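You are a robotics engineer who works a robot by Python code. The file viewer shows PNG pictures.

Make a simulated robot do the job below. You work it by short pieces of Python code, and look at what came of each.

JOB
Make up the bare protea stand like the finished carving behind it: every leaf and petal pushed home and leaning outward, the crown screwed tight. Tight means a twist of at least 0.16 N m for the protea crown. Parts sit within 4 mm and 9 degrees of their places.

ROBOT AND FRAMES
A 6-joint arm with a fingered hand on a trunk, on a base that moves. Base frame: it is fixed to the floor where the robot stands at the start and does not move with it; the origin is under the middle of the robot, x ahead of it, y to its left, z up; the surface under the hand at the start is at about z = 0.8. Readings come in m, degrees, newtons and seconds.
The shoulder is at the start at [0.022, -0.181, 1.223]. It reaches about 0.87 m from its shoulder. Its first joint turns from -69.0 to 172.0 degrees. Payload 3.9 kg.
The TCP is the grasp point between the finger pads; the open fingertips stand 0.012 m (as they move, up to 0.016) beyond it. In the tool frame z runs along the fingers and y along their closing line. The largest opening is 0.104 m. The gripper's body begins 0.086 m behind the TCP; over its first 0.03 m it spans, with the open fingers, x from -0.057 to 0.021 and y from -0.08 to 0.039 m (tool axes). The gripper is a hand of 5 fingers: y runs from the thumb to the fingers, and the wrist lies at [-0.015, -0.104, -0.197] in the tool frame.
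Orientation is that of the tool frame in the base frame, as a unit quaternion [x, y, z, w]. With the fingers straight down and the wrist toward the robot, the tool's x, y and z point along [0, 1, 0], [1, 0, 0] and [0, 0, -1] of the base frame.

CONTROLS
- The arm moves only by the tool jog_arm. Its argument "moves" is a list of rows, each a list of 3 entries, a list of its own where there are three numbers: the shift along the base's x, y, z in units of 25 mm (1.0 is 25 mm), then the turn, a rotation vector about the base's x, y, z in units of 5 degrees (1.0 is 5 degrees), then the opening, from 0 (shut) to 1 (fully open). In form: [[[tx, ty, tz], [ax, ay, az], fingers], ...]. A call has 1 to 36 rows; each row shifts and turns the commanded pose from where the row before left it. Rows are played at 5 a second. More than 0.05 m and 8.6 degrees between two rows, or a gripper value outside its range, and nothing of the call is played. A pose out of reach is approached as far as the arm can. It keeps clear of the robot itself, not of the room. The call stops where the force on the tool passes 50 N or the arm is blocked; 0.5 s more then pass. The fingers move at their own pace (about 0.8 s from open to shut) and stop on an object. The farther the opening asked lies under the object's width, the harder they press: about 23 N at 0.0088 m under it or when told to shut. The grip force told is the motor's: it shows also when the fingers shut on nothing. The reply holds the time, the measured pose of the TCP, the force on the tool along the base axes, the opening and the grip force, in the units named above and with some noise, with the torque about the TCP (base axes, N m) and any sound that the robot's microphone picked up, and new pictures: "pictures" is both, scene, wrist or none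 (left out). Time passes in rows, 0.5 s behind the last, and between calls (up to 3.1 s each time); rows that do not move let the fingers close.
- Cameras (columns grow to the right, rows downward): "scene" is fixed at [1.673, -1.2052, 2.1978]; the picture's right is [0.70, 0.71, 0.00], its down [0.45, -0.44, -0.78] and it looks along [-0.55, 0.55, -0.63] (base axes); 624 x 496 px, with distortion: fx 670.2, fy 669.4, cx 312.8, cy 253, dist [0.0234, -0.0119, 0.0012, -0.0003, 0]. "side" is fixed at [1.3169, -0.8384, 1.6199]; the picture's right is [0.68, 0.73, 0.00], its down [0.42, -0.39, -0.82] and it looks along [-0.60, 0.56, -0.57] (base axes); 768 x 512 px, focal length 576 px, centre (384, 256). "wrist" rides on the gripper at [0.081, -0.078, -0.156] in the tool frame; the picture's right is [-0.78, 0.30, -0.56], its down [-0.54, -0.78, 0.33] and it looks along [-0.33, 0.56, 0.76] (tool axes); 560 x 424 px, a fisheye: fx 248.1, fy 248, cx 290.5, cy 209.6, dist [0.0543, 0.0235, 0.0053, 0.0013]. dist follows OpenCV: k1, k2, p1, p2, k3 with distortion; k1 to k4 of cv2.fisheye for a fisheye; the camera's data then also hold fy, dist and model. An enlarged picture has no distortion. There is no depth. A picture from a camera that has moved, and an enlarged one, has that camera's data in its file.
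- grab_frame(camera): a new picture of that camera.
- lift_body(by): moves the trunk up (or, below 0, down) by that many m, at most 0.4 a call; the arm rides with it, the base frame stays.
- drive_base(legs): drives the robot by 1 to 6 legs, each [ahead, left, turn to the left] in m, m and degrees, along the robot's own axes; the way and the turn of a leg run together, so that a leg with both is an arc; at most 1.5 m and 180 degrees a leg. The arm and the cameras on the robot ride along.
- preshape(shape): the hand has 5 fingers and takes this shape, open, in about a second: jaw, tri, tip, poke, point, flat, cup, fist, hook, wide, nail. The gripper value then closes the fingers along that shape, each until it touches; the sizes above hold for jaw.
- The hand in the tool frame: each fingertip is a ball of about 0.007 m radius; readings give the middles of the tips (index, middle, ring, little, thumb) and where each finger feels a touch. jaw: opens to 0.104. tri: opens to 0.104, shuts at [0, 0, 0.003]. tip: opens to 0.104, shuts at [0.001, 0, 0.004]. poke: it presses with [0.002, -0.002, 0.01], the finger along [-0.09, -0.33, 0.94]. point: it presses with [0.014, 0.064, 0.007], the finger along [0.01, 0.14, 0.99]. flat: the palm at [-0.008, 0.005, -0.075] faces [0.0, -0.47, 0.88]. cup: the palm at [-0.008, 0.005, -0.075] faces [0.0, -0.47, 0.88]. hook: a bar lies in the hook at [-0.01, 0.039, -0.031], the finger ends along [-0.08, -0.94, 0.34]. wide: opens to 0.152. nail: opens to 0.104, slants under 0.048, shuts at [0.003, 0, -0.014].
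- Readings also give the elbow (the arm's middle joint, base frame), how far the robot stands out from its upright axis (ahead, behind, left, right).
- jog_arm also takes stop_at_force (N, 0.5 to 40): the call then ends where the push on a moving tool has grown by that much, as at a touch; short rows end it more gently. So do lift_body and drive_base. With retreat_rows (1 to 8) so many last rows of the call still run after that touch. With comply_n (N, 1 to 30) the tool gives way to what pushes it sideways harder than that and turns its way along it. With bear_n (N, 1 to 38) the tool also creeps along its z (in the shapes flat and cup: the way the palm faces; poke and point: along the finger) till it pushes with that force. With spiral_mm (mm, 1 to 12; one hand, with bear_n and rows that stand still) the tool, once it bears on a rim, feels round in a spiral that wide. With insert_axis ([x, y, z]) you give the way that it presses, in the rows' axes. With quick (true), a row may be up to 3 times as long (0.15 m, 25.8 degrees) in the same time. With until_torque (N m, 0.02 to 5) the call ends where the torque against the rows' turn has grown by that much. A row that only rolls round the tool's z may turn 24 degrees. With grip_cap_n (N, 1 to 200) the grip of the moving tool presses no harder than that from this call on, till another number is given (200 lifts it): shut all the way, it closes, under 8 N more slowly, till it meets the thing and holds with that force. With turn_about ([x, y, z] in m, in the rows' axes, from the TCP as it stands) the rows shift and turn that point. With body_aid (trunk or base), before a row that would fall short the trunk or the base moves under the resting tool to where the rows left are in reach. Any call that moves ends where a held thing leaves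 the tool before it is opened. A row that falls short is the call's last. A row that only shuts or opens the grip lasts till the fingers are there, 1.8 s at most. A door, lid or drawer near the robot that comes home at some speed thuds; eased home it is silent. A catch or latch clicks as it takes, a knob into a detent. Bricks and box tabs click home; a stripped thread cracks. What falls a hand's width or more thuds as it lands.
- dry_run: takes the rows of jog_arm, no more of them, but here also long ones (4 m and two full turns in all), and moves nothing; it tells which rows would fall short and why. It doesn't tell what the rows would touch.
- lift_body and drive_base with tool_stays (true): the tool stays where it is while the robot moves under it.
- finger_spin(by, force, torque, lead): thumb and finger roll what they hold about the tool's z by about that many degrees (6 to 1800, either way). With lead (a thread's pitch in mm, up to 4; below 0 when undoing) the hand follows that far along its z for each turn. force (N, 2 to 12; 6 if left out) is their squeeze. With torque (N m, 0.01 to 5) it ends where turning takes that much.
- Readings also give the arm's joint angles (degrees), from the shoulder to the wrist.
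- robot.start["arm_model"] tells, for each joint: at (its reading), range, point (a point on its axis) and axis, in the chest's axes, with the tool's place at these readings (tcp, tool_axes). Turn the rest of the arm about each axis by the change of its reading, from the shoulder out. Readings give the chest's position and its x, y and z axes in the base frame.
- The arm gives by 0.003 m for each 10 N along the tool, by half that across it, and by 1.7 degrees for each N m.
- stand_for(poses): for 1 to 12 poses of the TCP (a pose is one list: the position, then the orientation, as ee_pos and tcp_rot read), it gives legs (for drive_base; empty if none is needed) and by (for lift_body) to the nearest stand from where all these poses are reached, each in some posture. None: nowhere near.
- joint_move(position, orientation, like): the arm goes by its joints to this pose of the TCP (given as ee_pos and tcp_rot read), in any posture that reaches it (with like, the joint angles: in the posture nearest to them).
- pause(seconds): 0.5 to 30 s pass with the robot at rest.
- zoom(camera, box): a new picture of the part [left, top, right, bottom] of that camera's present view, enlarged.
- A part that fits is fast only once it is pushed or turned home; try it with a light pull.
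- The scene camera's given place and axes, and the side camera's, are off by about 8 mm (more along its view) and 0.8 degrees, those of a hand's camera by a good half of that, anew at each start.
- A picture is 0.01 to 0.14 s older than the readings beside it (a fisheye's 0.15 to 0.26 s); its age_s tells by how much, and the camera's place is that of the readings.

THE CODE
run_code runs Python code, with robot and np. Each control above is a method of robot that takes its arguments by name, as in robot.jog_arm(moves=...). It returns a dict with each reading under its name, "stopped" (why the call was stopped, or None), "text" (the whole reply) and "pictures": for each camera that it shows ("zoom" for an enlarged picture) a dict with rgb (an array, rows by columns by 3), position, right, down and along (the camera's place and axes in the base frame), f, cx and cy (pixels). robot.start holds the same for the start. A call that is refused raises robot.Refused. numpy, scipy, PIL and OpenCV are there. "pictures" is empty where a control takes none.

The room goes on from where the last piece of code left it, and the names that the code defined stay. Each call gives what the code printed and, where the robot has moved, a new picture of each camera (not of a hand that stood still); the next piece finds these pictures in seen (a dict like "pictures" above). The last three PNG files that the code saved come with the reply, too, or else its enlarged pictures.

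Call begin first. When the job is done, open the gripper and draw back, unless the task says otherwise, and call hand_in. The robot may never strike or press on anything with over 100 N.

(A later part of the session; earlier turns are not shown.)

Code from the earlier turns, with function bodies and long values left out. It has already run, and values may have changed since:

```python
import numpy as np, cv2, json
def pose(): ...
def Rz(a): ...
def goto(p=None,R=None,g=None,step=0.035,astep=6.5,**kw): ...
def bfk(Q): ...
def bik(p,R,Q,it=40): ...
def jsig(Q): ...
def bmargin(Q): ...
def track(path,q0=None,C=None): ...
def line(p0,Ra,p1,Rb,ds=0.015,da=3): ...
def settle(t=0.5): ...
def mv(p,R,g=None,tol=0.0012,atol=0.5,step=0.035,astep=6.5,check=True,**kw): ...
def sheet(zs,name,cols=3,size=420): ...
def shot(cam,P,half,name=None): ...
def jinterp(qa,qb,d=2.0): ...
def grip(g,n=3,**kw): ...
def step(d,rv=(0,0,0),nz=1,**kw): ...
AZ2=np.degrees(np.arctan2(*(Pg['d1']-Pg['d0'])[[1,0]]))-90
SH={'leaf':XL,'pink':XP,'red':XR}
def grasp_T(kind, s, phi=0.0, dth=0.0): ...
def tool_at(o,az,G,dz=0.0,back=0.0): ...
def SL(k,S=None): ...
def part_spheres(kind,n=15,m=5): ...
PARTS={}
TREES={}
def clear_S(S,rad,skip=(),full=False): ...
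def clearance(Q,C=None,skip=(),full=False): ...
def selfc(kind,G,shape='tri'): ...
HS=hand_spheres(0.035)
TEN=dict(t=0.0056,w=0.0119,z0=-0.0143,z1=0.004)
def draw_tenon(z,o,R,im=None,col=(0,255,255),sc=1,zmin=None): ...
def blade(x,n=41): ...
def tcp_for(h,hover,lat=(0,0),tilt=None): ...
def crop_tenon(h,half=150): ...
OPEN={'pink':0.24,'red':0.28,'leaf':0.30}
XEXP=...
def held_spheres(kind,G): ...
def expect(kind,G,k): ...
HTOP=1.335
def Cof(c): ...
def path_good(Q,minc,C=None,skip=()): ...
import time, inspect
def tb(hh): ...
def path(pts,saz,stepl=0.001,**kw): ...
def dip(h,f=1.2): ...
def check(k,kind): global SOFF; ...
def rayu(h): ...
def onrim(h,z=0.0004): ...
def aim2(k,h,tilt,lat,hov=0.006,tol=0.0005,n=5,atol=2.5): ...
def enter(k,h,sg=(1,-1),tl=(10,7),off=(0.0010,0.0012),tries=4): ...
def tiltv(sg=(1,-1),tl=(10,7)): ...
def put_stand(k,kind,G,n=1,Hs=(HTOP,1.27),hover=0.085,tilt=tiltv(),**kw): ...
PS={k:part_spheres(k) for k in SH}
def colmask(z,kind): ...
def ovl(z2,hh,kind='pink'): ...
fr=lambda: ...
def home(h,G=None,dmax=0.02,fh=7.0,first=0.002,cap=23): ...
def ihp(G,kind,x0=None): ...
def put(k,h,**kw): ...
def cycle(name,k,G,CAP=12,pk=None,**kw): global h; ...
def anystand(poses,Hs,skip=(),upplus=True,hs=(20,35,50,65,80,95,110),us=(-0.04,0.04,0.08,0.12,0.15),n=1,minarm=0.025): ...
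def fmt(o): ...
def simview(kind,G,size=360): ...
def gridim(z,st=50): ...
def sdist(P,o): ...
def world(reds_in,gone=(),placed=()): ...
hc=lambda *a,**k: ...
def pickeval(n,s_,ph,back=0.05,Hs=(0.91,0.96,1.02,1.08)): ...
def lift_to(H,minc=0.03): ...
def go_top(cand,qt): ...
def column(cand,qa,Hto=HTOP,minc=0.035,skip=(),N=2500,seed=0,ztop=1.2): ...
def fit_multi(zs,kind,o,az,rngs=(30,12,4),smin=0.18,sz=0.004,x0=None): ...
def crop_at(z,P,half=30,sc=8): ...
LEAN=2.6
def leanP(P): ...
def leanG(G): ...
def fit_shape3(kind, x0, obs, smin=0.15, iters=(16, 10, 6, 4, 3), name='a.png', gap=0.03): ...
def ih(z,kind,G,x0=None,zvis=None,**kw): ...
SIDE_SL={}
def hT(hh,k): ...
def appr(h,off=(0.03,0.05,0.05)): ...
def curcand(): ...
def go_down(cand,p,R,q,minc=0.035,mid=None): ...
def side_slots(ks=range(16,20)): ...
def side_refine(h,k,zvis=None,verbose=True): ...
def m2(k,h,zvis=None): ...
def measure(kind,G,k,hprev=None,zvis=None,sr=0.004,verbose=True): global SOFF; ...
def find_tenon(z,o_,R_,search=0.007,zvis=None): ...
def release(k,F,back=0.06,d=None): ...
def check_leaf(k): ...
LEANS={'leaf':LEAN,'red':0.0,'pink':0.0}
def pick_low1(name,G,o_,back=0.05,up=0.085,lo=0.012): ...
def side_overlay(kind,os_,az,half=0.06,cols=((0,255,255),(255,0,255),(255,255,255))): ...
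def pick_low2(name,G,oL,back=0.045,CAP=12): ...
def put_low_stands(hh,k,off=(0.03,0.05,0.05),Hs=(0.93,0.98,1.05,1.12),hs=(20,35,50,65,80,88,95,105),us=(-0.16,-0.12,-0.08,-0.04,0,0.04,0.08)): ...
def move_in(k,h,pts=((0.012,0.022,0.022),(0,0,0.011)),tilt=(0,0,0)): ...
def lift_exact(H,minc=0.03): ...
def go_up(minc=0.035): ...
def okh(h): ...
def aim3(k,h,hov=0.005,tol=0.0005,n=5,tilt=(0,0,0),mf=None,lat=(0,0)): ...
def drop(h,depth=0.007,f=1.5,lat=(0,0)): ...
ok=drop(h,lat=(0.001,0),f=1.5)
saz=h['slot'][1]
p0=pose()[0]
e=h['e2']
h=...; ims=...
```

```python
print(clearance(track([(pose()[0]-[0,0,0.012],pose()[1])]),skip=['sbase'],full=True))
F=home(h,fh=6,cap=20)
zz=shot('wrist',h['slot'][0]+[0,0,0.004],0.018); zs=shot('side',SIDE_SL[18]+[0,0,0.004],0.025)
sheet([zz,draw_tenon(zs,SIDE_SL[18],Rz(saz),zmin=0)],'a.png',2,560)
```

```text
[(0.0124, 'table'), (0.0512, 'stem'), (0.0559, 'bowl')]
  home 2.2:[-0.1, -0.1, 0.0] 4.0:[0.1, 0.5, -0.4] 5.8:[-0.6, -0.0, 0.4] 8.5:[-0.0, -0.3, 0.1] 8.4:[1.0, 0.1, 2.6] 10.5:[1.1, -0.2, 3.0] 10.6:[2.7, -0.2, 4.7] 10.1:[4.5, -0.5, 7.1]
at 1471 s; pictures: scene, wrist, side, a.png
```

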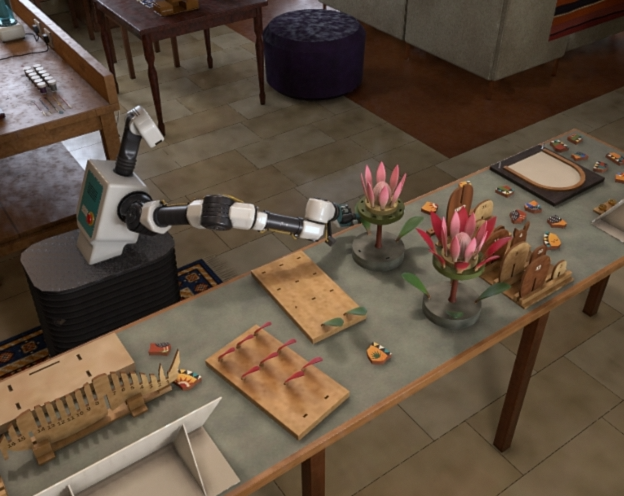

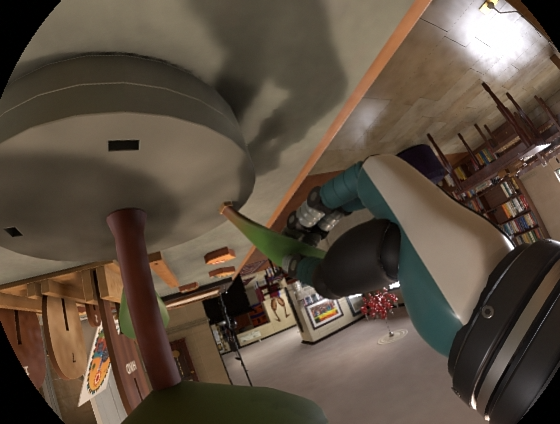

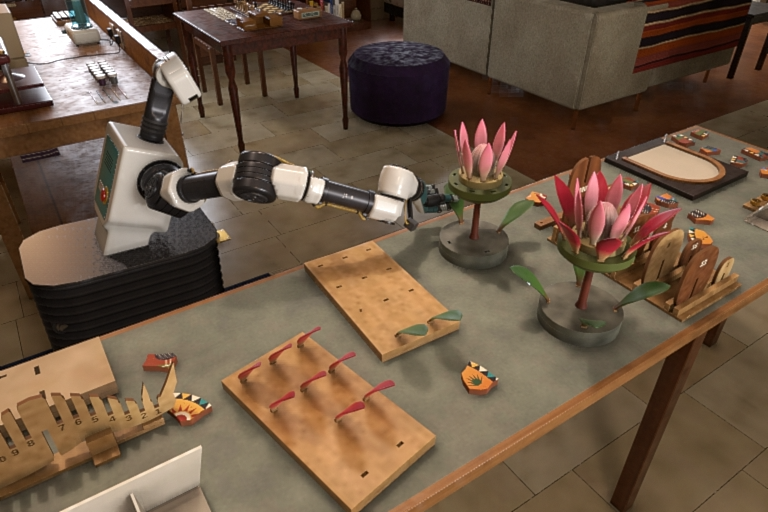

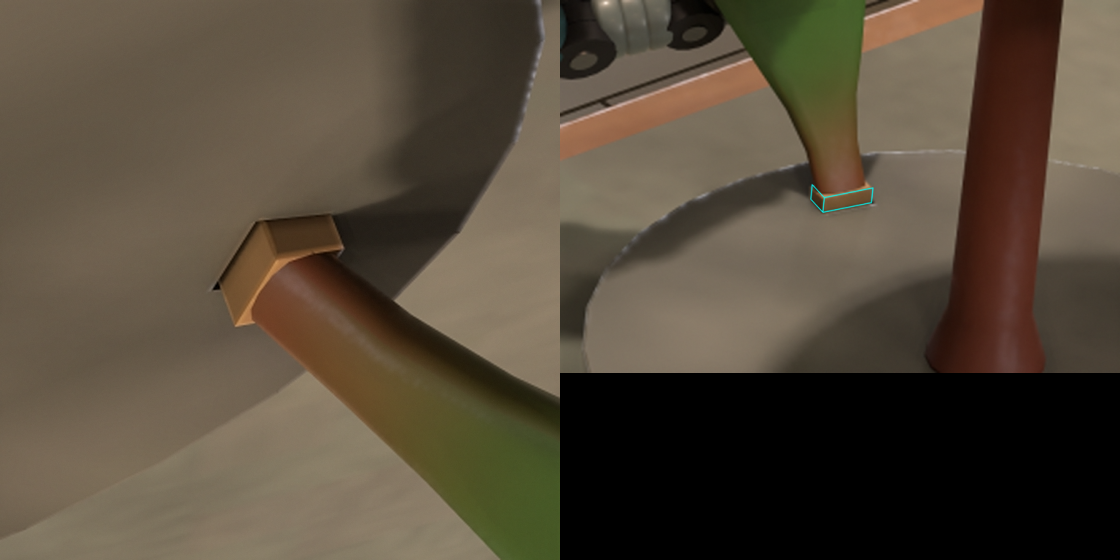

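```python
release(18,F); sheet(check_leaf(18),'a.png',3,450)
print(SH['red']); C_,th_,w_=blade(SH['red'],11); print(np.c_[C_[:,[0,2]]*1000,np.degrees(th_),w_*1000].round(1))
PARTS0={k:list(v) for k,v in PARTS.items()}
for n in range(8): print('R%d'%n,PARTS['R%d'%n][1].round(3))
phis=(-20,-10,0,10,20)
for s_ in (0.45,0.52,0.58,0.65):
    print('s',s_,'self',[round(selfc('red',grasp_T('red',s_,ph))*1000) for ph in phis])
    world(0); print('   tray R0..',[hc(*tool_at(PARTS['R4'][1],AZ2,grasp_T('red',s_,ph)),gap=0.028,skip=['R4']) for ph in phis],[hc(*tool_at(PARTS['R7'][1],AZ2,grasp_T('red',s_,ph)),gap=0.028,skip=['R7']) for ph in phis])
    world(1)
    for k in (8,9,12,15): print('   slot',k,[hc(*tool_at(*SL(k),grasp_T('red',s_,ph)),gap=0.026,skip=['R%d'%(k-8)]) for ph in phis])
world(0)
```

```text
retreat [1.5 0.2 3.6] [(0.031, 'sbase'), (0.0357, 'table'), (0.0578, 'bowl')]
  seated 18 [-3.7 -3.7] 0.6 0.74
[ 0.1153 23.2603 29.4277  4.4585  0.0045  0.005   0.008   0.0116  0.0181  0.0199  0.0187  0.0138  0.0076  0.0008]
[[ 0.   3.  23.3  4.5]
 [ 4.8 13.5 26.2  6.5]
 [10.2 23.7 29.1 10. ]
 [16.1 33.6 32.1 14.1]
 [22.4 43.2 35.  18.4]
 [29.3 52.5 38.  19.7]
 [36.6 61.4 40.9 19.2]
 [44.4 69.9 43.9 17.3]
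 [52.6 78.  46.8 13.8]
 [61.2 85.7 49.7  8.2]
 [70.2 92.9 52.7  0.8]]
R0 [ 0.597 -0.526  0.826]
R1 [ 0.594 -0.46   0.826]
R2 [ 0.592 -0.395  0.826]
R3 [ 0.692 -0.522  0.826]
R4 [ 0.689 -0.456  0.826]
R5 [ 0.686 -0.391  0.826]
R6 [ 0.784 -0.453  0.826]
R7 [ 0.781 -0.387  0.826]
s 0.45 self [-6, -1, 4, 10, 14]
   tray R0.. ['17R6', '14R3', '4R3', '-5R3', '-6R3'] ['24t2', '15R6', '4R6', '-4R6', '-5R6']
   slot 8 ['8P7', '10P7', '10P6', '10P6', '8P6']
   slot 9 ['8P5', '10P5', '10P7', '10P7', '8P7']
   slot 12 ['8P2', '10P2', '10P3', '10P3', '8P3']
   slot 15 ['8P6', '10P6', '10P0', '10P0', '8P0']
s 0.52 self [-4, 2, 8, 12, 14]
   tray R0.. ['14R6', '14R6', '7R3', '-2R3', '-5R3'] ['29R6', '18R6', '7R6', '-2R6', '-5R6']
   slot 8 ['13P7', '13P7', '13P6', '13P6', '8M10']
   slot 9 ['13P5', '13P5', '13P7', '13P7', '13P7']
   slot 12 ['13P2', '13P2', '13P3', '13P3', '13P3']
   slot 15 ['13M10', '13P6', '13P0', '13P0', '13P0']
s 0.58 self [0, 5, 10, 15, 15]
   tray R0.. ['13R6', '12R6', '10R3', '0R3', '-6R3'] ['32R6', '21R6', '11R6', '1R6', '-6R6']
   slot 8 ['17P7', '17P7', '17P6', '17P6', '6M10']
   slot 9 ['17P5', '17P5', '17P7', '17P7', '17P7']
   slot 12 ['17P2', '17P2', '17P3', '17P3', '17P3']
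   slot 15 ['11M10', '17P6', '17P0', '17P0', '17P0']
s 0.65 self [3, 9, 14, 15, 16]
   tray R0.. ['11R6', '10R6', '11R6', '3R3', '-4R3'] ['35R6', '25R6', '14R6', '4R6', '-3R6']
   slot 8 ['21P7', '21P7', '21P6', '18M10', '6M10']
   slot 9 ['21P5', '21P5', '21P7', '21P7', '21P7']
   slot 12 ['21P2', '21P2', '21P3', '21P3', '21P3']
   slot 15 ['9M10', '21M10', '21P0', '21P0', '21P0']
at 1479 s; pictures: scene, wrist, side, a.png
```

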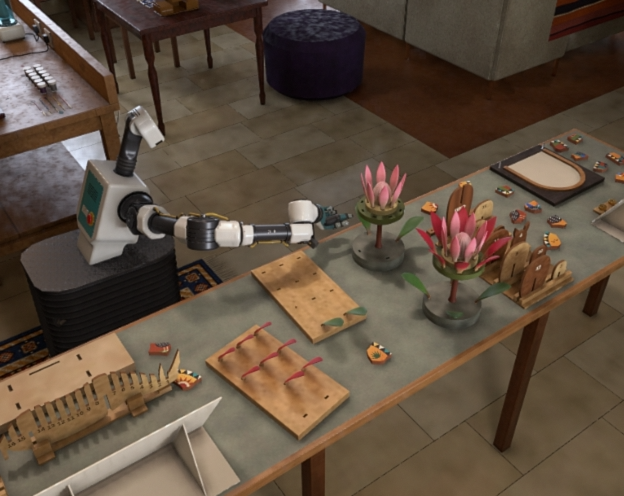

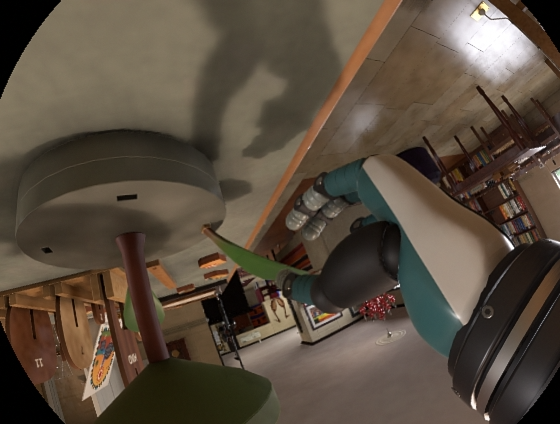

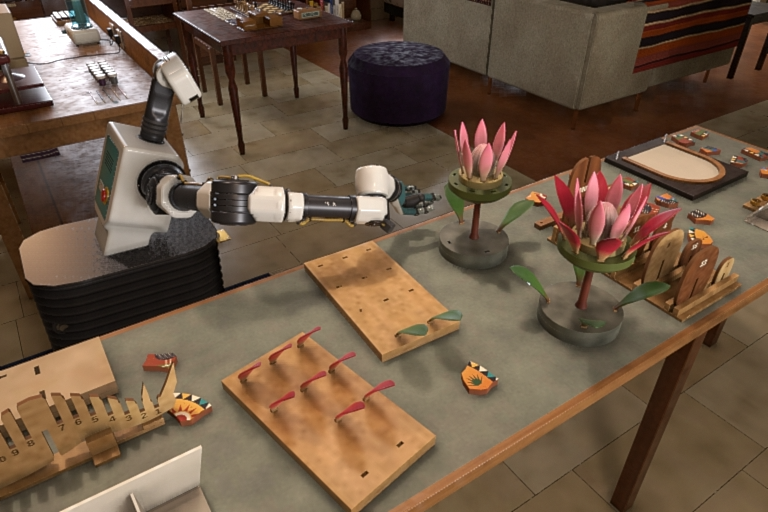

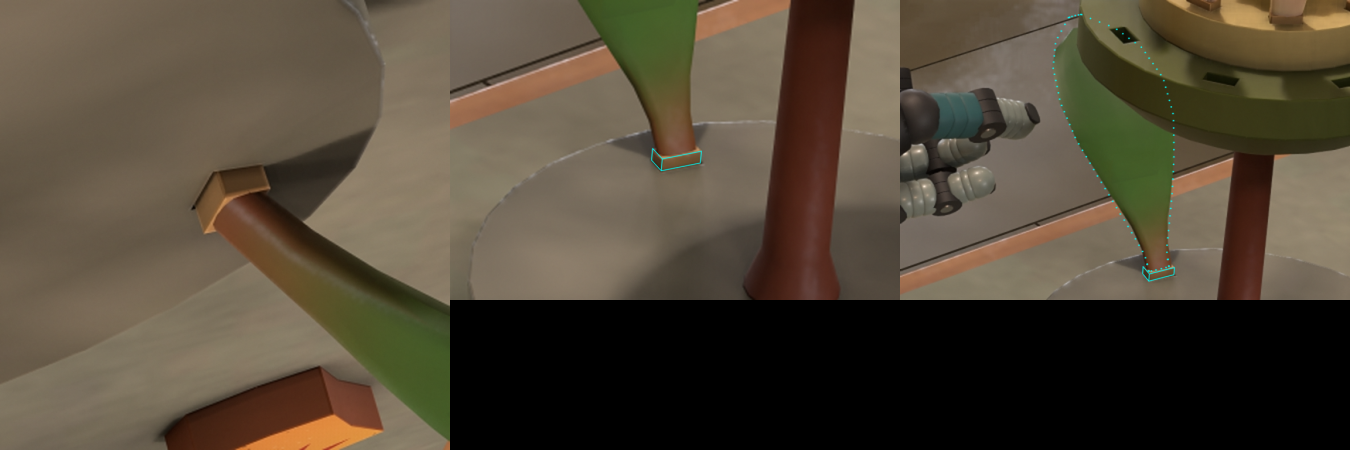

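```python
GR=grasp_T('red',0.58,-10)
XEXP['red']=np.array([0.06,0,0,0,0.001,0.001])
def red_pick_stand(n,G,n_=1,back=0.06):
    _,o,az=PARTS[n]; return anystand([tool_at(o,az,G),tool_at(o,az,G,back=back),tool_at(o,az,G,dz=0.08)],(0.94,1.0,1.06,1.12,1.19),skip=[n],hs=(20,35,50,65,80),us=(-0.04,0.04,0.08,0.12,0.14),n=n_,minarm=0.035)
t0=time.time(); gone=[]
for n in ['R7','R6','R5','R4','R3','R2','R1','R0']:
    world(0,gone); _,o,az=PARTS[n]; print(n,fmt(red_pick_stand(n,GR)),[hc(*tool_at(o,az,GR,back=b),gap=0.028,skip=[n]) for b in(0,0.03,0.06)]); gone.append(n)
world(1)
for k in range(8,16):
    h=expect('red',GR,k); n='R%d'%(k-8); p,R=tcp_for(h,-0.015); H=np.r_[HS,held_spheres('red',GR)]
    cl=lambda p,R:(lambda c:'%d%s'%(c[0]*1000,c[1]))(clear_S(p+R.apply(H[:,:3]),H[:,3],[n,'bowl','disc']))
    o_=anystand([tcp_for(h,-0.018),tcp_for(h,0.02),tcp_for(h,0.07,(0.02,0)),(p-R.apply([0,0,0.06]),R)],(1.12,1.19,1.27,HTOP),skip=[n],us=(-0.16,-0.08,0,0.06,0.12),hs=(20,35,50,65,80,95),minarm=0.04)
    print(k,fmt(o_),'| seat',cl(p,R),'hover',cl(*tcp_for(h,0.01)),cl(*tcp_for(h,0.04,(0.01,0))),cl(*tcp_for(h,0.07,(0.02,0))),'tilt',cl(*tcp_for(h,0.005,(0,0),(5,8,0))),'back',[hc(p-R.apply([0,0,b]),R,gap=0.028,skip=[n]) for b in(0.03,0.06)])
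world(0); print(time.time()-t0)
```

```text
R7 - ['21R6', '40R6', '57R6']
R6 - ['35t2', '52R4', '75R4']
R5 0.63 [0.12, 0.08, 20.0, 1.0] [-9, 119, 49, -60, 87, 157] 0.144 R4 ['20R4', '39R4', '56R4']
R4 0.59 [0.12, -0.02, 20.0, 1.0] [-15, 124, 49, -53, 85, 159] 0.138 dino ['20R3', '39R3', '56R3']
R3 0.33 [0.12, -0.08, 35.0, 1.12] [-20, 101, 39, -70, 80, 158] 0.092 dino ['35t2', '51R0', '75R0']
R2 0.85 [0.08, -0.5, 65.0, 1.12] [-21, 111, 69, -64, 77, -143] 0.128 dino ['21R1', '39R1', '56R1']
R1 0.92 [0.14, -0.62, 65.0, 1.06] [-13, 120, 75, -58, 80, -136] 0.074 dino ['20R0', '39R0', '56R0']
R0 1.00 [0.14, -0.68, 65.0, 1.06] [-11, 118, 74, -61, 82, -138] 0.069 dino ['35t2', '58t2', '79toy2']
8 0.89 [0.12, -0.05, 80.0, 1.34] [-38, 115, 73, -62, 65, -144] 0.181 mcrown | seat 12P6 hover 9P7 14P7 17P7 tilt 18P6 back ['29P7', '45P7']
9 0.98 [-0.08, 0.3, 50.0, 1.34] [-38, 117, 75, -62, 55, 144] 0.118 P7 | seat 12P7 hover 9P5 14P5 17P5 tilt 18P7 back ['29P5', '45P5']
10 1.00 [-0.16, 0.4, 35.0, 1.27] [-27, 119, 81, -57, 58, 87] 0.106 P4 | seat 12P5 hover 9P4 14P4 17P4 tilt 18P5 back ['29P4', '45P4']
11 1.00 [0.06, -0.25, 95.0, 1.34] [-39, 121, 82, -57, 48, 104] 0.110 P4 | seat 12P4 hover 9P3 14P3 17P3 tilt 18P4 back ['29P3', '45P3']
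12 1.00 [0.0, -0.22, 80.0, 1.19] [-5, 115, 91, -60, 74, 50] 0.104 P2 | seat 12P3 hover 9P2 14P2 17P2 tilt 18P3 back ['29P2', '45P2']
13 1.00 [-0.08, 0.32, 20.0, 1.27] [-36, 124, 72, -45, 71, -72] 0.208 crown2 | seat 12P2 hover 9P1 14P1 17P1 tilt 18P2 back ['29P1', '45P1']
14 1.00 [0.12, -0.12, 65.0, 1.27] [-25, 120, 91, -56, 69, -56] 0.203 crown2 | seat 12P1 hover 9P0 14P0 17P0 tilt 18P1 back ['29P0', '45P0']
15 1.00 [0.06, 0.3, 35.0, 1.27] [-26, 118, 80, -64, 73, -138] 0.179 mcrown | seat 12P0 hover 9P6 14P6 17P6 tilt 18P0 back ['20M10', '20M10']
24.241497039794922
at 1479 s; pictures: none, as the robot has not moved
```

```python
for n,gone in(('R7',[]),('R6',['R7'])):
    world(0,gone); _,o,az=PARTS[n]
    for s_,ph in ((.62,-25),(.66,-35),(.62,-50),(.58,-60),(.55,-70),(.55,10),(.55,20)):
        G=grasp_T('red',s_,ph); print(n,s_,ph,'self',round(selfc('red',G)*1000),fmt(red_pick_stand(n,G)),[hc(*tool_at(o,az,G,back=b),gap=0.028,skip=[n]) for b in(0,0.03,0.06)],'slot',hc(*tool_at(*SL(12),G),gap=0.028),hc(*tool_at(*SL(12),G,back=0.05),gap=0.028))
world(0)
```

```text
R7 0.62 -25 self -2 0.26 [0.12, -0.08, 50.0, 1.06] [6, 100, 40, -98, 94, 161] 0.134 R2 ['36R6', '52R6', '72R6'] slot 19P2 43P2
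R7 0.66 -35 self 2 0.50 [0.12, -0.0, 35.0, 1.0] [-15, 121, 41, -73, 84, 151] 0.171 R2 ['37t2', '55t2', '74t2'] slot 21P2 44P2
R7 0.62 -50 self 6 0.83 [0.12, -0.0, 35.0, 0.94] [12, 118, 60, -98, 90, 152] 0.126 t1 ['31t2', '46t2', '66t2'] slot 17P2 39P2
R7 0.58 -60 self 10 0.80 [0.12, 0.22, 20.0, 0.94] [3, 119, 52, -96, 68, 134] 0.122 t1 ['26t2', '35L0', '45L0'] slot 13P2 35P2
R7 0.55 -70 self 13 0.83 [0.12, 0.22, 20.0, 1.0] [-8, 117, 62, -109, 60, 146] 0.103 L1 ['14L1', '18L0', '25L0'] slot 10P2 31P2
R7 0.55 10 self 13 - ['0R6', '10R6', '35R6'] slot 15P3 40P3
R7 0.55 20 self 14 - ['-5R6', '-3R6', '23R6'] slot 14P3 37P3
R6 0.62 -25 self -2 - ['36t2', '55R4', '76t2'] slot 19P2 43P2
R6 0.66 -35 self 2 0.35 [0.12, -0.12, 50.0, 1.06] [-6, 104, 38, -94, 88, 156] 0.141 R2 ['37t2', '55t2', '73t2'] slot 21P2 44P2
R6 0.62 -50 self 6 0.84 [0.12, -0.05, 35.0, 0.94] [9, 119, 55, -96, 87, 149] 0.113 R2 ['31t2', '45t2', '60t2'] slot 17P2 39P2
R6 0.58 -60 self 10 0.79 [0.12, -0.05, 35.0, 0.94] [18, 114, 68, -111, 89, 151] 0.104 R2 ['22L1', '30L1', '44L1'] slot 13P2 35P2
R6 0.55 -70 self 13 0.80 [0.12, 0.18, 20.0, 1.0] [-14, 118, 55, -103, 55, 142] 0.112 R5 ['4L1', '15L1', '18L1'] slot 10P2 31P2
R6 0.55 10 self 13 - ['33t2', '49R4', '72R4'] slot 15P3 40P3
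R6 0.55 20 self 14 - ['31t2', '49R4', '71R4'] slot 14P3 37P3
at 1479 s; pictures: none, as the robot has not moved
```

```python
G52=grasp_T('red',0.6,-52); H=np.r_[HS,held_spheres('red',G52)]
for k,placed in((13,[]),(14,[('R7',13)]),(15,[('R7',14)])):
    world(0,['R7','R6'],placed); h=expect('red',G52,k); p,R=tcp_for(h,-0.015); cl=lambda p,R:(lambda c:'%d%s'%(c[0]*1000,c[1]))(clear_S(p+R.apply(H[:,:3]),H[:,3],['bowl','disc']))
    o_=anystand([tcp_for(h,-0.018),tcp_for(h,0.02),tcp_for(h,0.07,(0.03,0)),(p-R.apply([0,0,0.06]),R)],(1.12,1.19,1.27,HTOP),us=(-0.16,-0.08,0,0.06,0.12),hs=(20,35,50,65,80,95),minarm=0.04)
    print(k,fmt(o_),'| seat',cl(p,R),'hover',cl(*tcp_for(h,0.01)),cl(*tcp_for(h,0.04,(0.01,0))),cl(*tcp_for(h,0.07,(0.03,0))),'back',[hc(p-R.apply([0,0,b]),R,gap=0.028) for b in(0,0.03,0.06)])
world(0)
_,o,az=PARTS['R7']; o_=red_pick_stand('R7',G52,3)
for x in o_: print(fmt([x]))
s,c,q,a=o_[0]; grip(OPEN['red'],2); go_up(); print(go_down(c,*tool_at(o,az,G52,back=0.07,dz=0.05),q))
midr=Rz(az).apply(blade(SH['red'],5)[0][2])*0.9
ZR=[(shot('wrist',PARTS[n][1]+midr,0.075),PARTS[n][1]) for n in('R7','R6','R5')]+[(shot('side',PARTS[n][1]+midr,0.06),PARTS[n][1]) for n in('R6','R3','R0')]
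sheet([crop_at(z,P+[0,0,0.003]) for z,P in ZR],'a.png',3,480); sheet([z for z,_ in ZR],'b.png',3,420)
```

```text
13 0.92 [0.12, 0.1, 35.0, 1.27] [-36, 127, 99, -30, 77, -73] 0.135 P0 | seat 10P1 hover 9P1 12P1 25P1 back ['13P1', '24P1', '39P1']
14 0.53 [0.12, 0.25, 35.0, 1.34] [-51, 131, 80, -52, 83, -119] 0.083 M3 | seat 10P0 hover 9P0 12P0 25P0 back ['13P0', '24P0', '30M11']
15 0.78 [0.06, 0.3, 50.0, 1.34] [-40, 116, 80, -85, 85, -145] 0.117 M2 | seat 8M10 hover 9P6 12P6 25P6 back ['8M10', '8M10', '5M10']
0.84 [0.12, -0.0, 35.0, 0.94] [15, 117, 63, -102, 91, 154] 0.124 t1
0.76 [0.08, -0.15, 50.0, 0.94] [10, 116, 51, -102, 94, 155] 0.114 R2
0.70 [0.08, -0.0, 35.0, 0.94] [-1, 123, 48, -89, 82, 147] 0.127 t1
Traceback (most recent call last):
  File "code185", line 10, in <module>
    s,c,q,a=o_[0]; grip(OPEN['red'],2); go_up(); print(go_down(c,*tool_at(o,az,G52,back=0.07,dz=0.05),q))
                                        ~~~~~^^
  File "code176", line 15, in go_up
    lift_exact(HTOP,minc=minc-0.008)
    ~~~~~~~~~~^^^^^^^^^^^^^^^^^^^^^^
  File "code176", line 6, in lift_exact
    lift_to(Hnow()+d*(0.94 if min(H,Hnow())<1.02 else 0.98),minc)
    ~~~~~~~^^^^^^^^^^^^^^^^^^^^^^^^^^^^^^^^^^^^^^^^^^^^^^^^^^^^^^
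  File "code149", line 23, in lift_to
    if c is None or c<min(minc,clearance(q6())[0]-0.003): raise RuntimeError('lift not clear %s'%c)
                                                          ^^^^^^^^^^^^^^^^^^^^^^^^^^^^^^^^^^^^^^^^^
RuntimeError: lift not clear 0.02651399257910849
at 1480 s; pictures: scene, wrist, side
```

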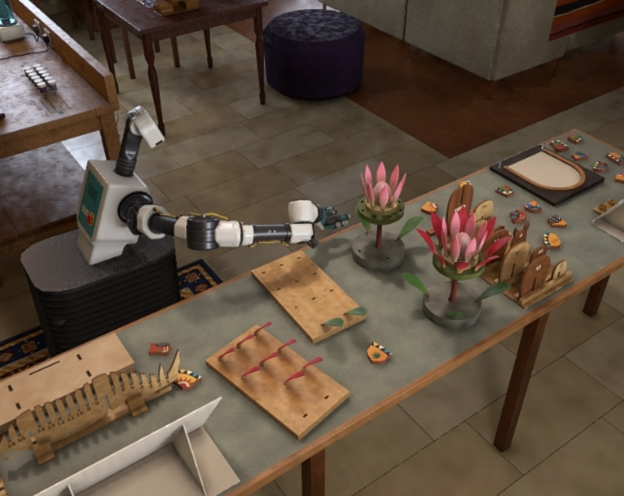

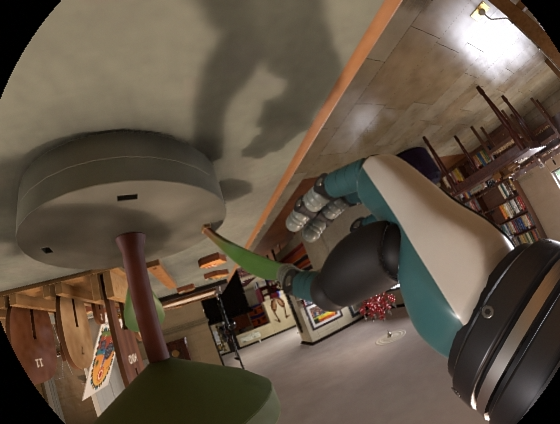

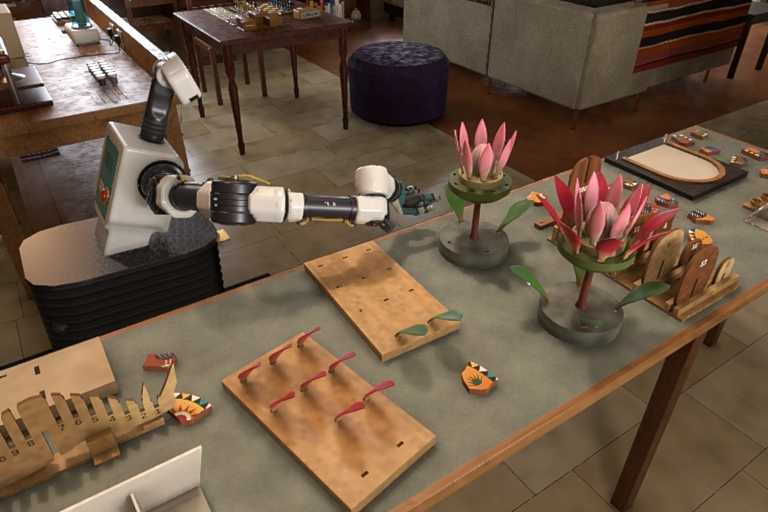

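```python
def column(cand,qa,Hto=HTOP,minc=0.035,skip=(),N=2500,seed=0,ztop=1.2):
    rs=np.random.RandomState(seed); C=Cof(cand); Q0=qa+rs.randn(N,6)*np.array([22,14,24,22,18,18])*rs.uniform(0.2,1.3,(N,1)); Q0[0]=qa
    Q0=Q0[(bmargin(Q0)>10)&(Q0[:,1]>95)&(Q0[:,4]>15)]; P,Rm,_,_=bfk(Q0); Pw=C[0]+P@C[1].T; Rw=C[1]@Rm; Q=Q0.copy(); idx=np.where(Pw[:,2]+Hto-cand[3]>ztop)[0]; steps=[]
    for Hh in np.linspace(cand[3],Hto,max(3,int((Hto-cand[3])/0.022)+1)):
        if len(idx)==0: return None
        Cp,Cr=Cof(cand[:3]+(Hh,)); pc=(Pw[idx]+[0,0,Hh-cand[3]]-Cp)@Cr; Qn,ok=bik(pc,Cr.T@Rw[idx],Q[idx],7)
        ok&=(bmargin(Qn)>10)&(jsig(Qn)>0.042)&(np.abs(Qn-Q[idx]).max(1)<15)&(Qn[:,1]>93)&(Qn[:,4]>15); Q[idx]=Qn; idx=idx[ok]; steps.append((Q.copy(),(Cp,Cr)))
    ca=clearance(qa,C,skip)[0]
    for i in idx[np.argsort(np.linalg.norm(Q0[idx]-qa,axis=1))][:400]:
        if path_good(jinterp(qa,Q0[i],2.5),min(minc,ca-0.002),C,skip) and all(clearance(Qs[i],Cc,skip)[0]>minc+0.008 for Qs,Cc in steps): return Q0[i],Q[i]
    return None
p,R=pose(); p2=p-R.apply([0,0,0.04]); Q=track(line(p,R,p2,R)); print(clearance(Q,full=True)); mv(p2,R,step=0.01)
go_up(); print(go_down(c,*tool_at(o,az,G52,back=0.07,dz=0.05),q))
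midr=Rz(az).apply(blade(SH['red'],5)[0][2])*0.9
ZR=[(shot('wrist',PARTS[n][1]+midr,0.075),PARTS[n][1]) for n in('R7','R6','R5')]+[(shot('side',PARTS[n][1]+midr,0.06),PARTS[n][1]) for n in('R6','R3','R0')]
sheet([crop_at(z,P+[0,0,0.003]) for z,P in ZR],'a.png',3,480); sheet([z for z,_ in ZR],'b.png',3,420)
```

```text
[(0.0436, 'table'), (0.0441, 'L3'), (0.0548, 'sbase')]
(0.05373786455954777, 'R7')
at 1509 s; pictures: scene, wrist, side, a.png, b.png
```

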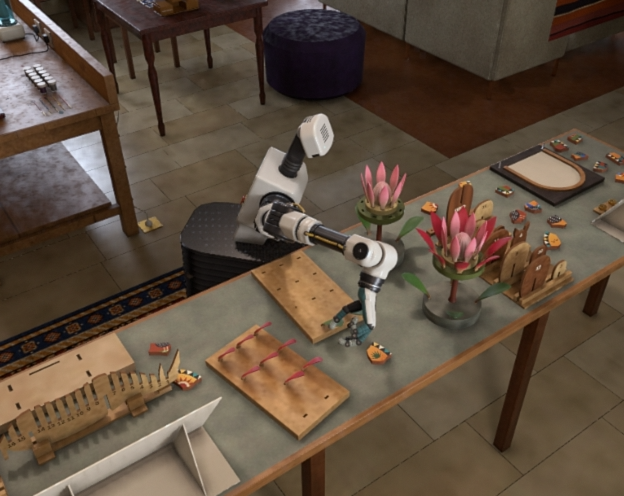

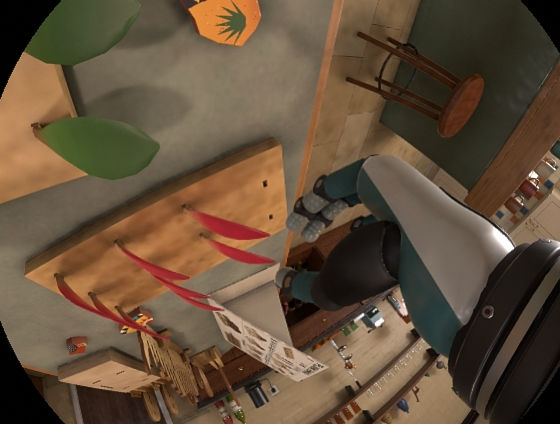

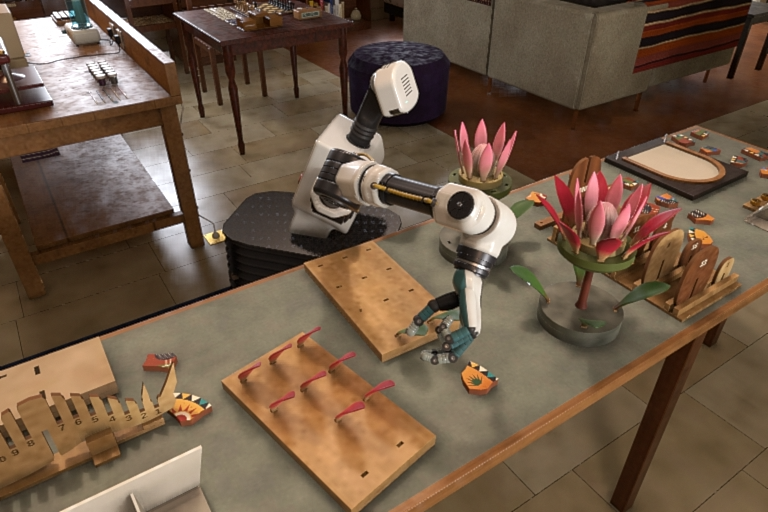

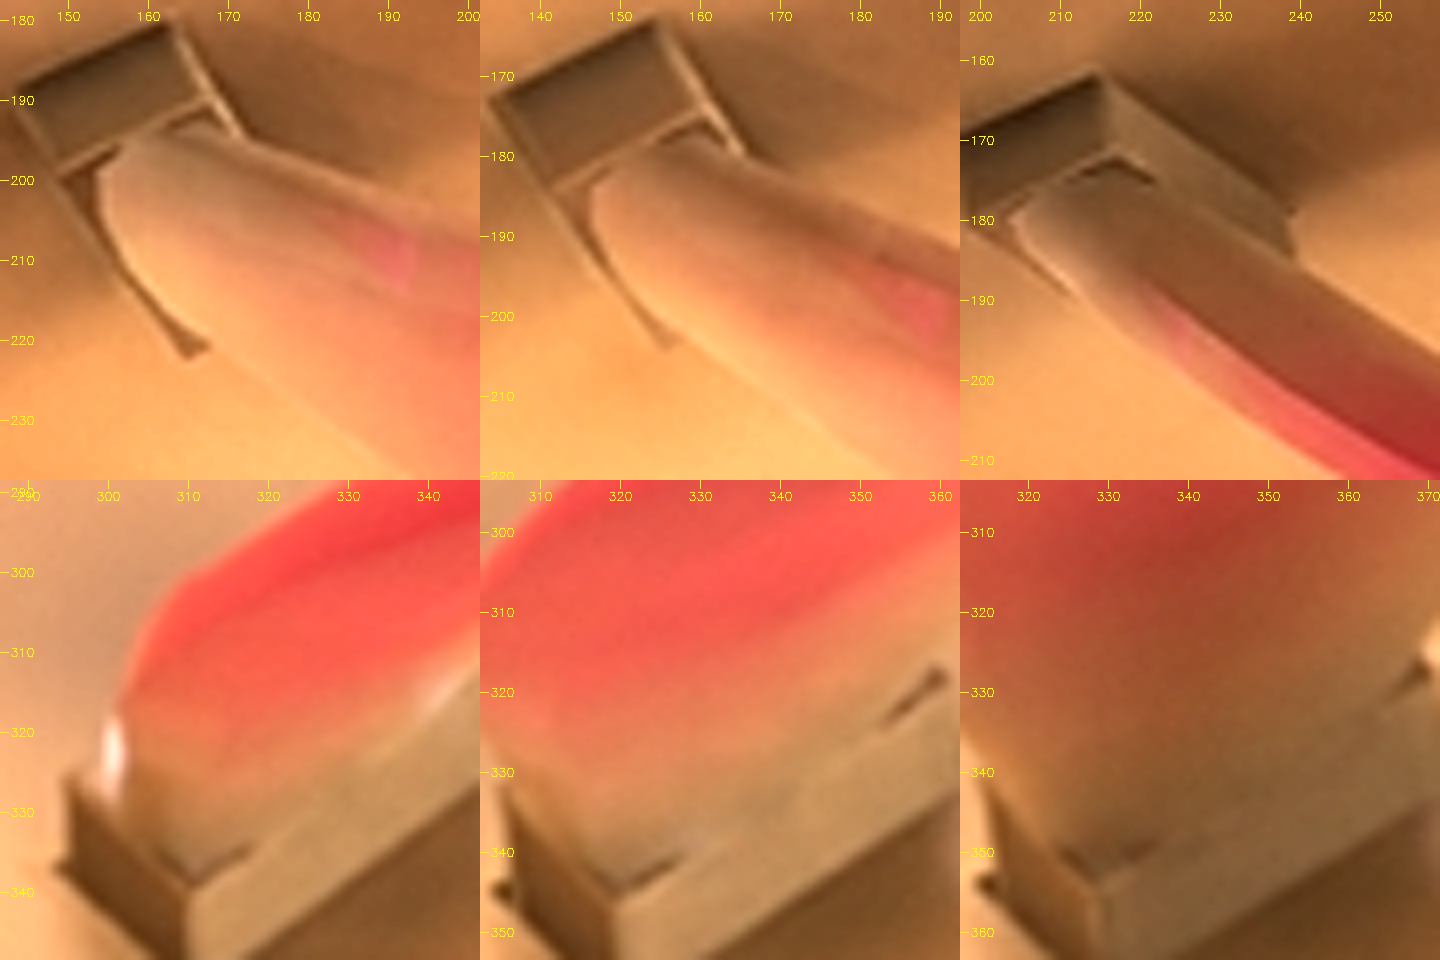

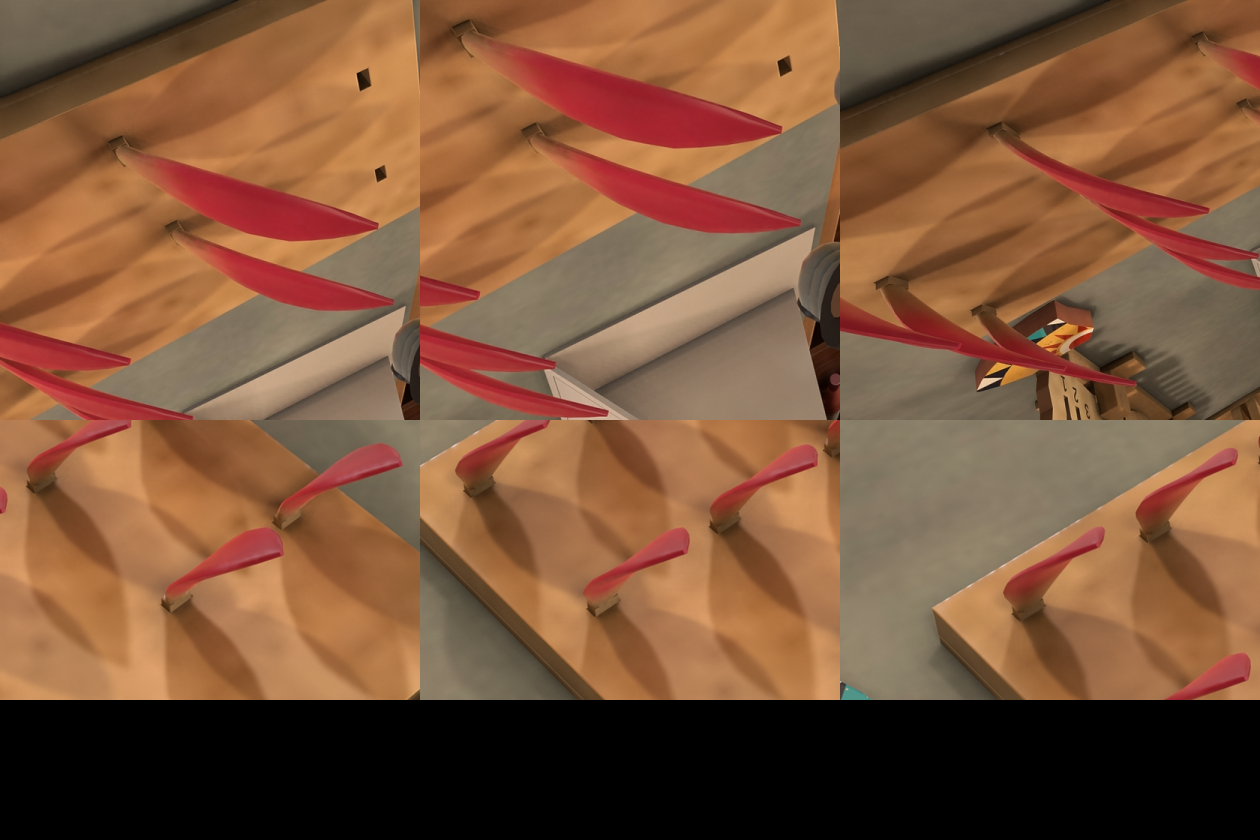

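```python
obsR=[(ZR[0][0],ZR[0][1],AZ2,(166.2,206)),(ZR[1][0],ZR[1][1],AZ2,(157.8,189.3)),(ZR[3][0],ZR[3][1],AZ2,(323.5,317.8)),(ZR[4][0],ZR[4][1],AZ2,(334,324.5)),(ZR[5][0],ZR[5][1],AZ2,(342.8,334.3))]
x0=np.r_[SH['red'],0.0026,0.0026,0.0022,0.0012,0]; x0[1]-=2.6; x0[4:7]=[0.0052,0.0055,0.008]
xr=fit_shape3('red',x0,obsR,smin=0.3)
```

```text
offsets [[-8.1, -3.1], [-7.6, -3.0], [5.1, -0.4], [0.6, 2.0], [-0.0, 2.0]]
[ 0.1127 23.5571 25.7877  5.9064  0.0052  0.0055  0.008   0.0132  0.0188  0.0203  0.0185  0.0132  0.0072 -0.0001  0.0026  0.003   0.0028  0.0013
 -4.3785] [ 0.3 -0.3  0.9  0.3 -4.   1.8 -2.3  0.2 -2.3 -0.1] 0.4038805088109285
at 1509 s; pictures: a.png
```

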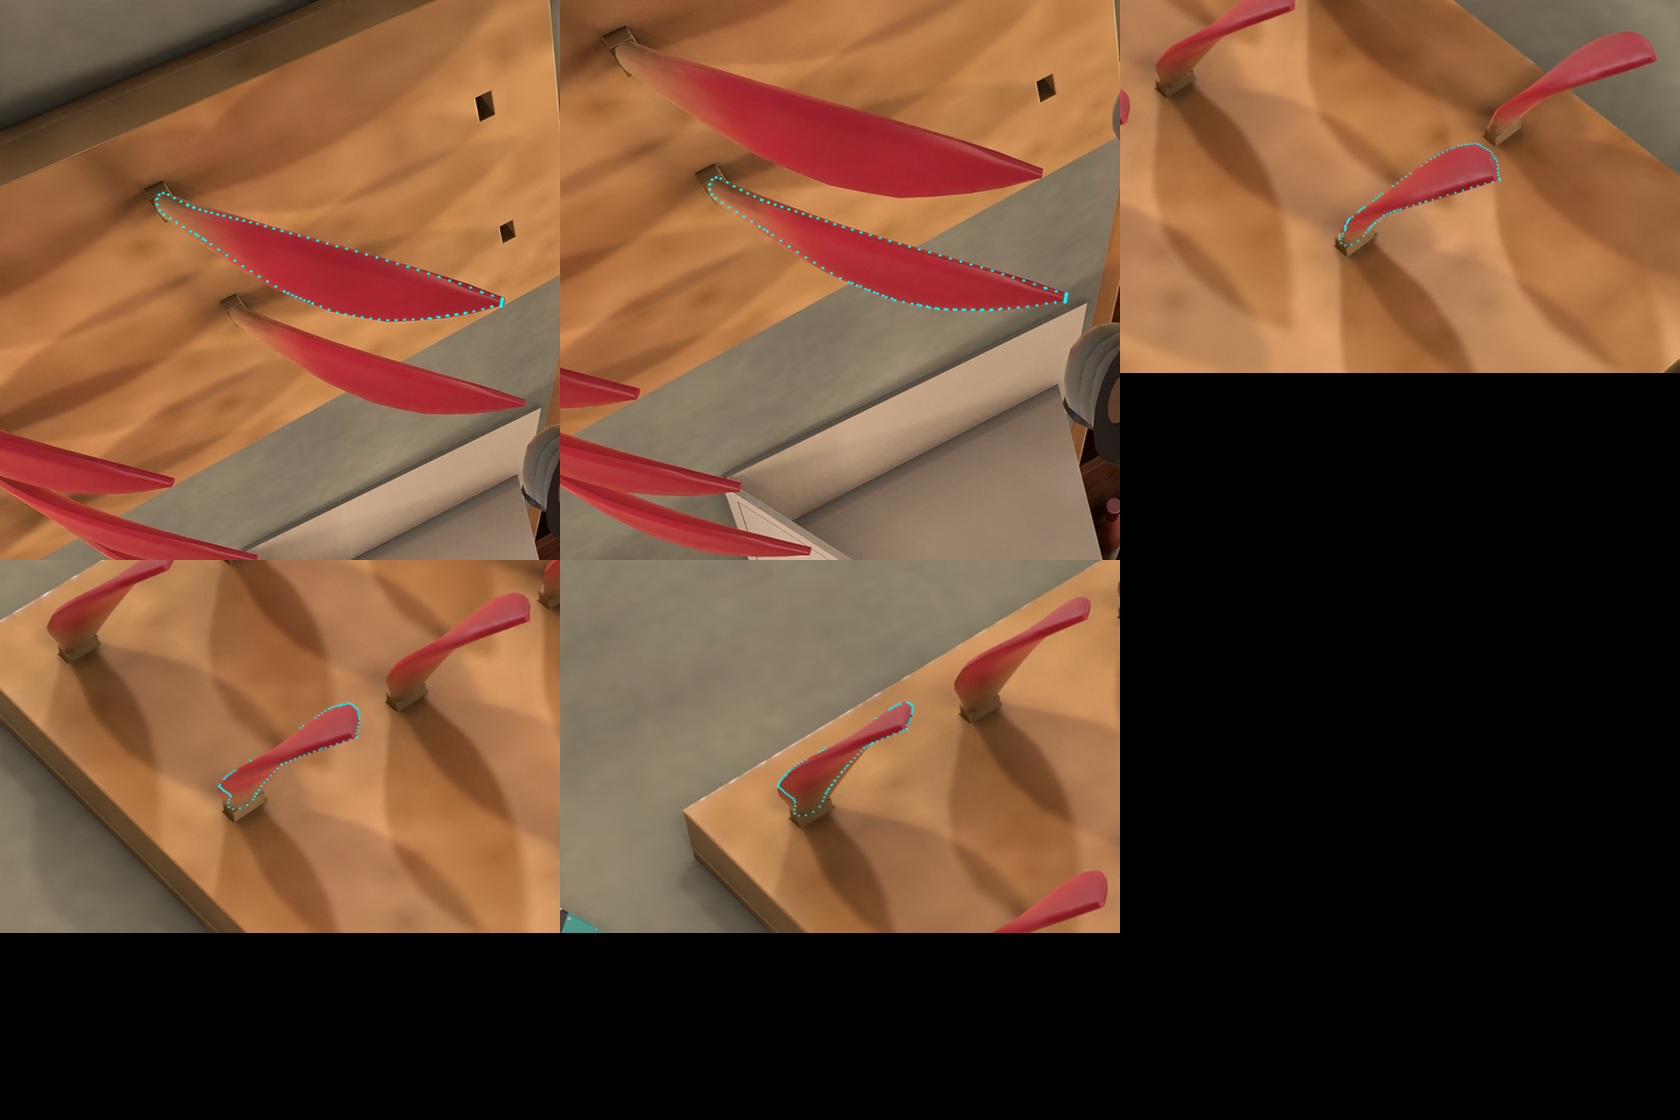

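```python
xr[13]=0.001; SH['red']=xr; LEANS['red']=LEAN
_ps0=part_spheres
for kd in('leaf','red'): S_=_ps0(kd); S_[:,:3]=leanP(S_[:,:3]); PS[kd]=S_
TREES.clear()
G52=grasp_T('red',0.6,-52); GR=grasp_T('red',0.58,-10); Gt=leanG(G52)
fa=fit_multi([ZR[0][0]],'red',o,az,sz=0.002); print((fa['x']*[1e3,1e3,1e3,1,1,1]).round(1),fa['n'],round(fa['mad'],2))
p,R=tool_at(fa['o'],az,Gt,back=0.05,dz=0.003); Q=track(line(*pose(),p,R)); print(clearance(Q,full=True),bmargin(Q).min().round(1),jsig(Q).min().round(3))
r=goto(p,R,step=0.01,stop_at_force=3); settle()
zB=shot('wrist',fa['o']+midr,0.075); fb=fit_multi([zB],'red',o,az,sz=0.002); print((fb['x']*[1e3,1e3,1e3,1,1,1]).round(1),fb['n'],round(fb['mad'],2))
fm=fit_multi([ZR[0][0],zB],'red',o,az,x0=fa['x'],sz=0.002); print((fm['x']*[1e3,1e3,1e3,1,1,1]).round(1),fm['n'],round(fm['mad'],2))
sheet([fb['ims'][0],side_overlay('red',[fb['o'],fm['o']],az,half=0.07)],'a.png',2,760)
```

```text
[-2.   3.6  0.1  0.1 -0.   2.6] [77] 0.37
[(0.0255, 'R7'), (0.056, 't2'), (0.0657, 'R5')] 18.7 0.073
[-2.7  4.1  0.9  0.1 -0.1  2.8] [73] 0.44
[-2.8  6.5  1.6  0.4  0.1  2.5] [77, 73] 0.57
at 1512 s; pictures: scene, wrist, side, a.png
```

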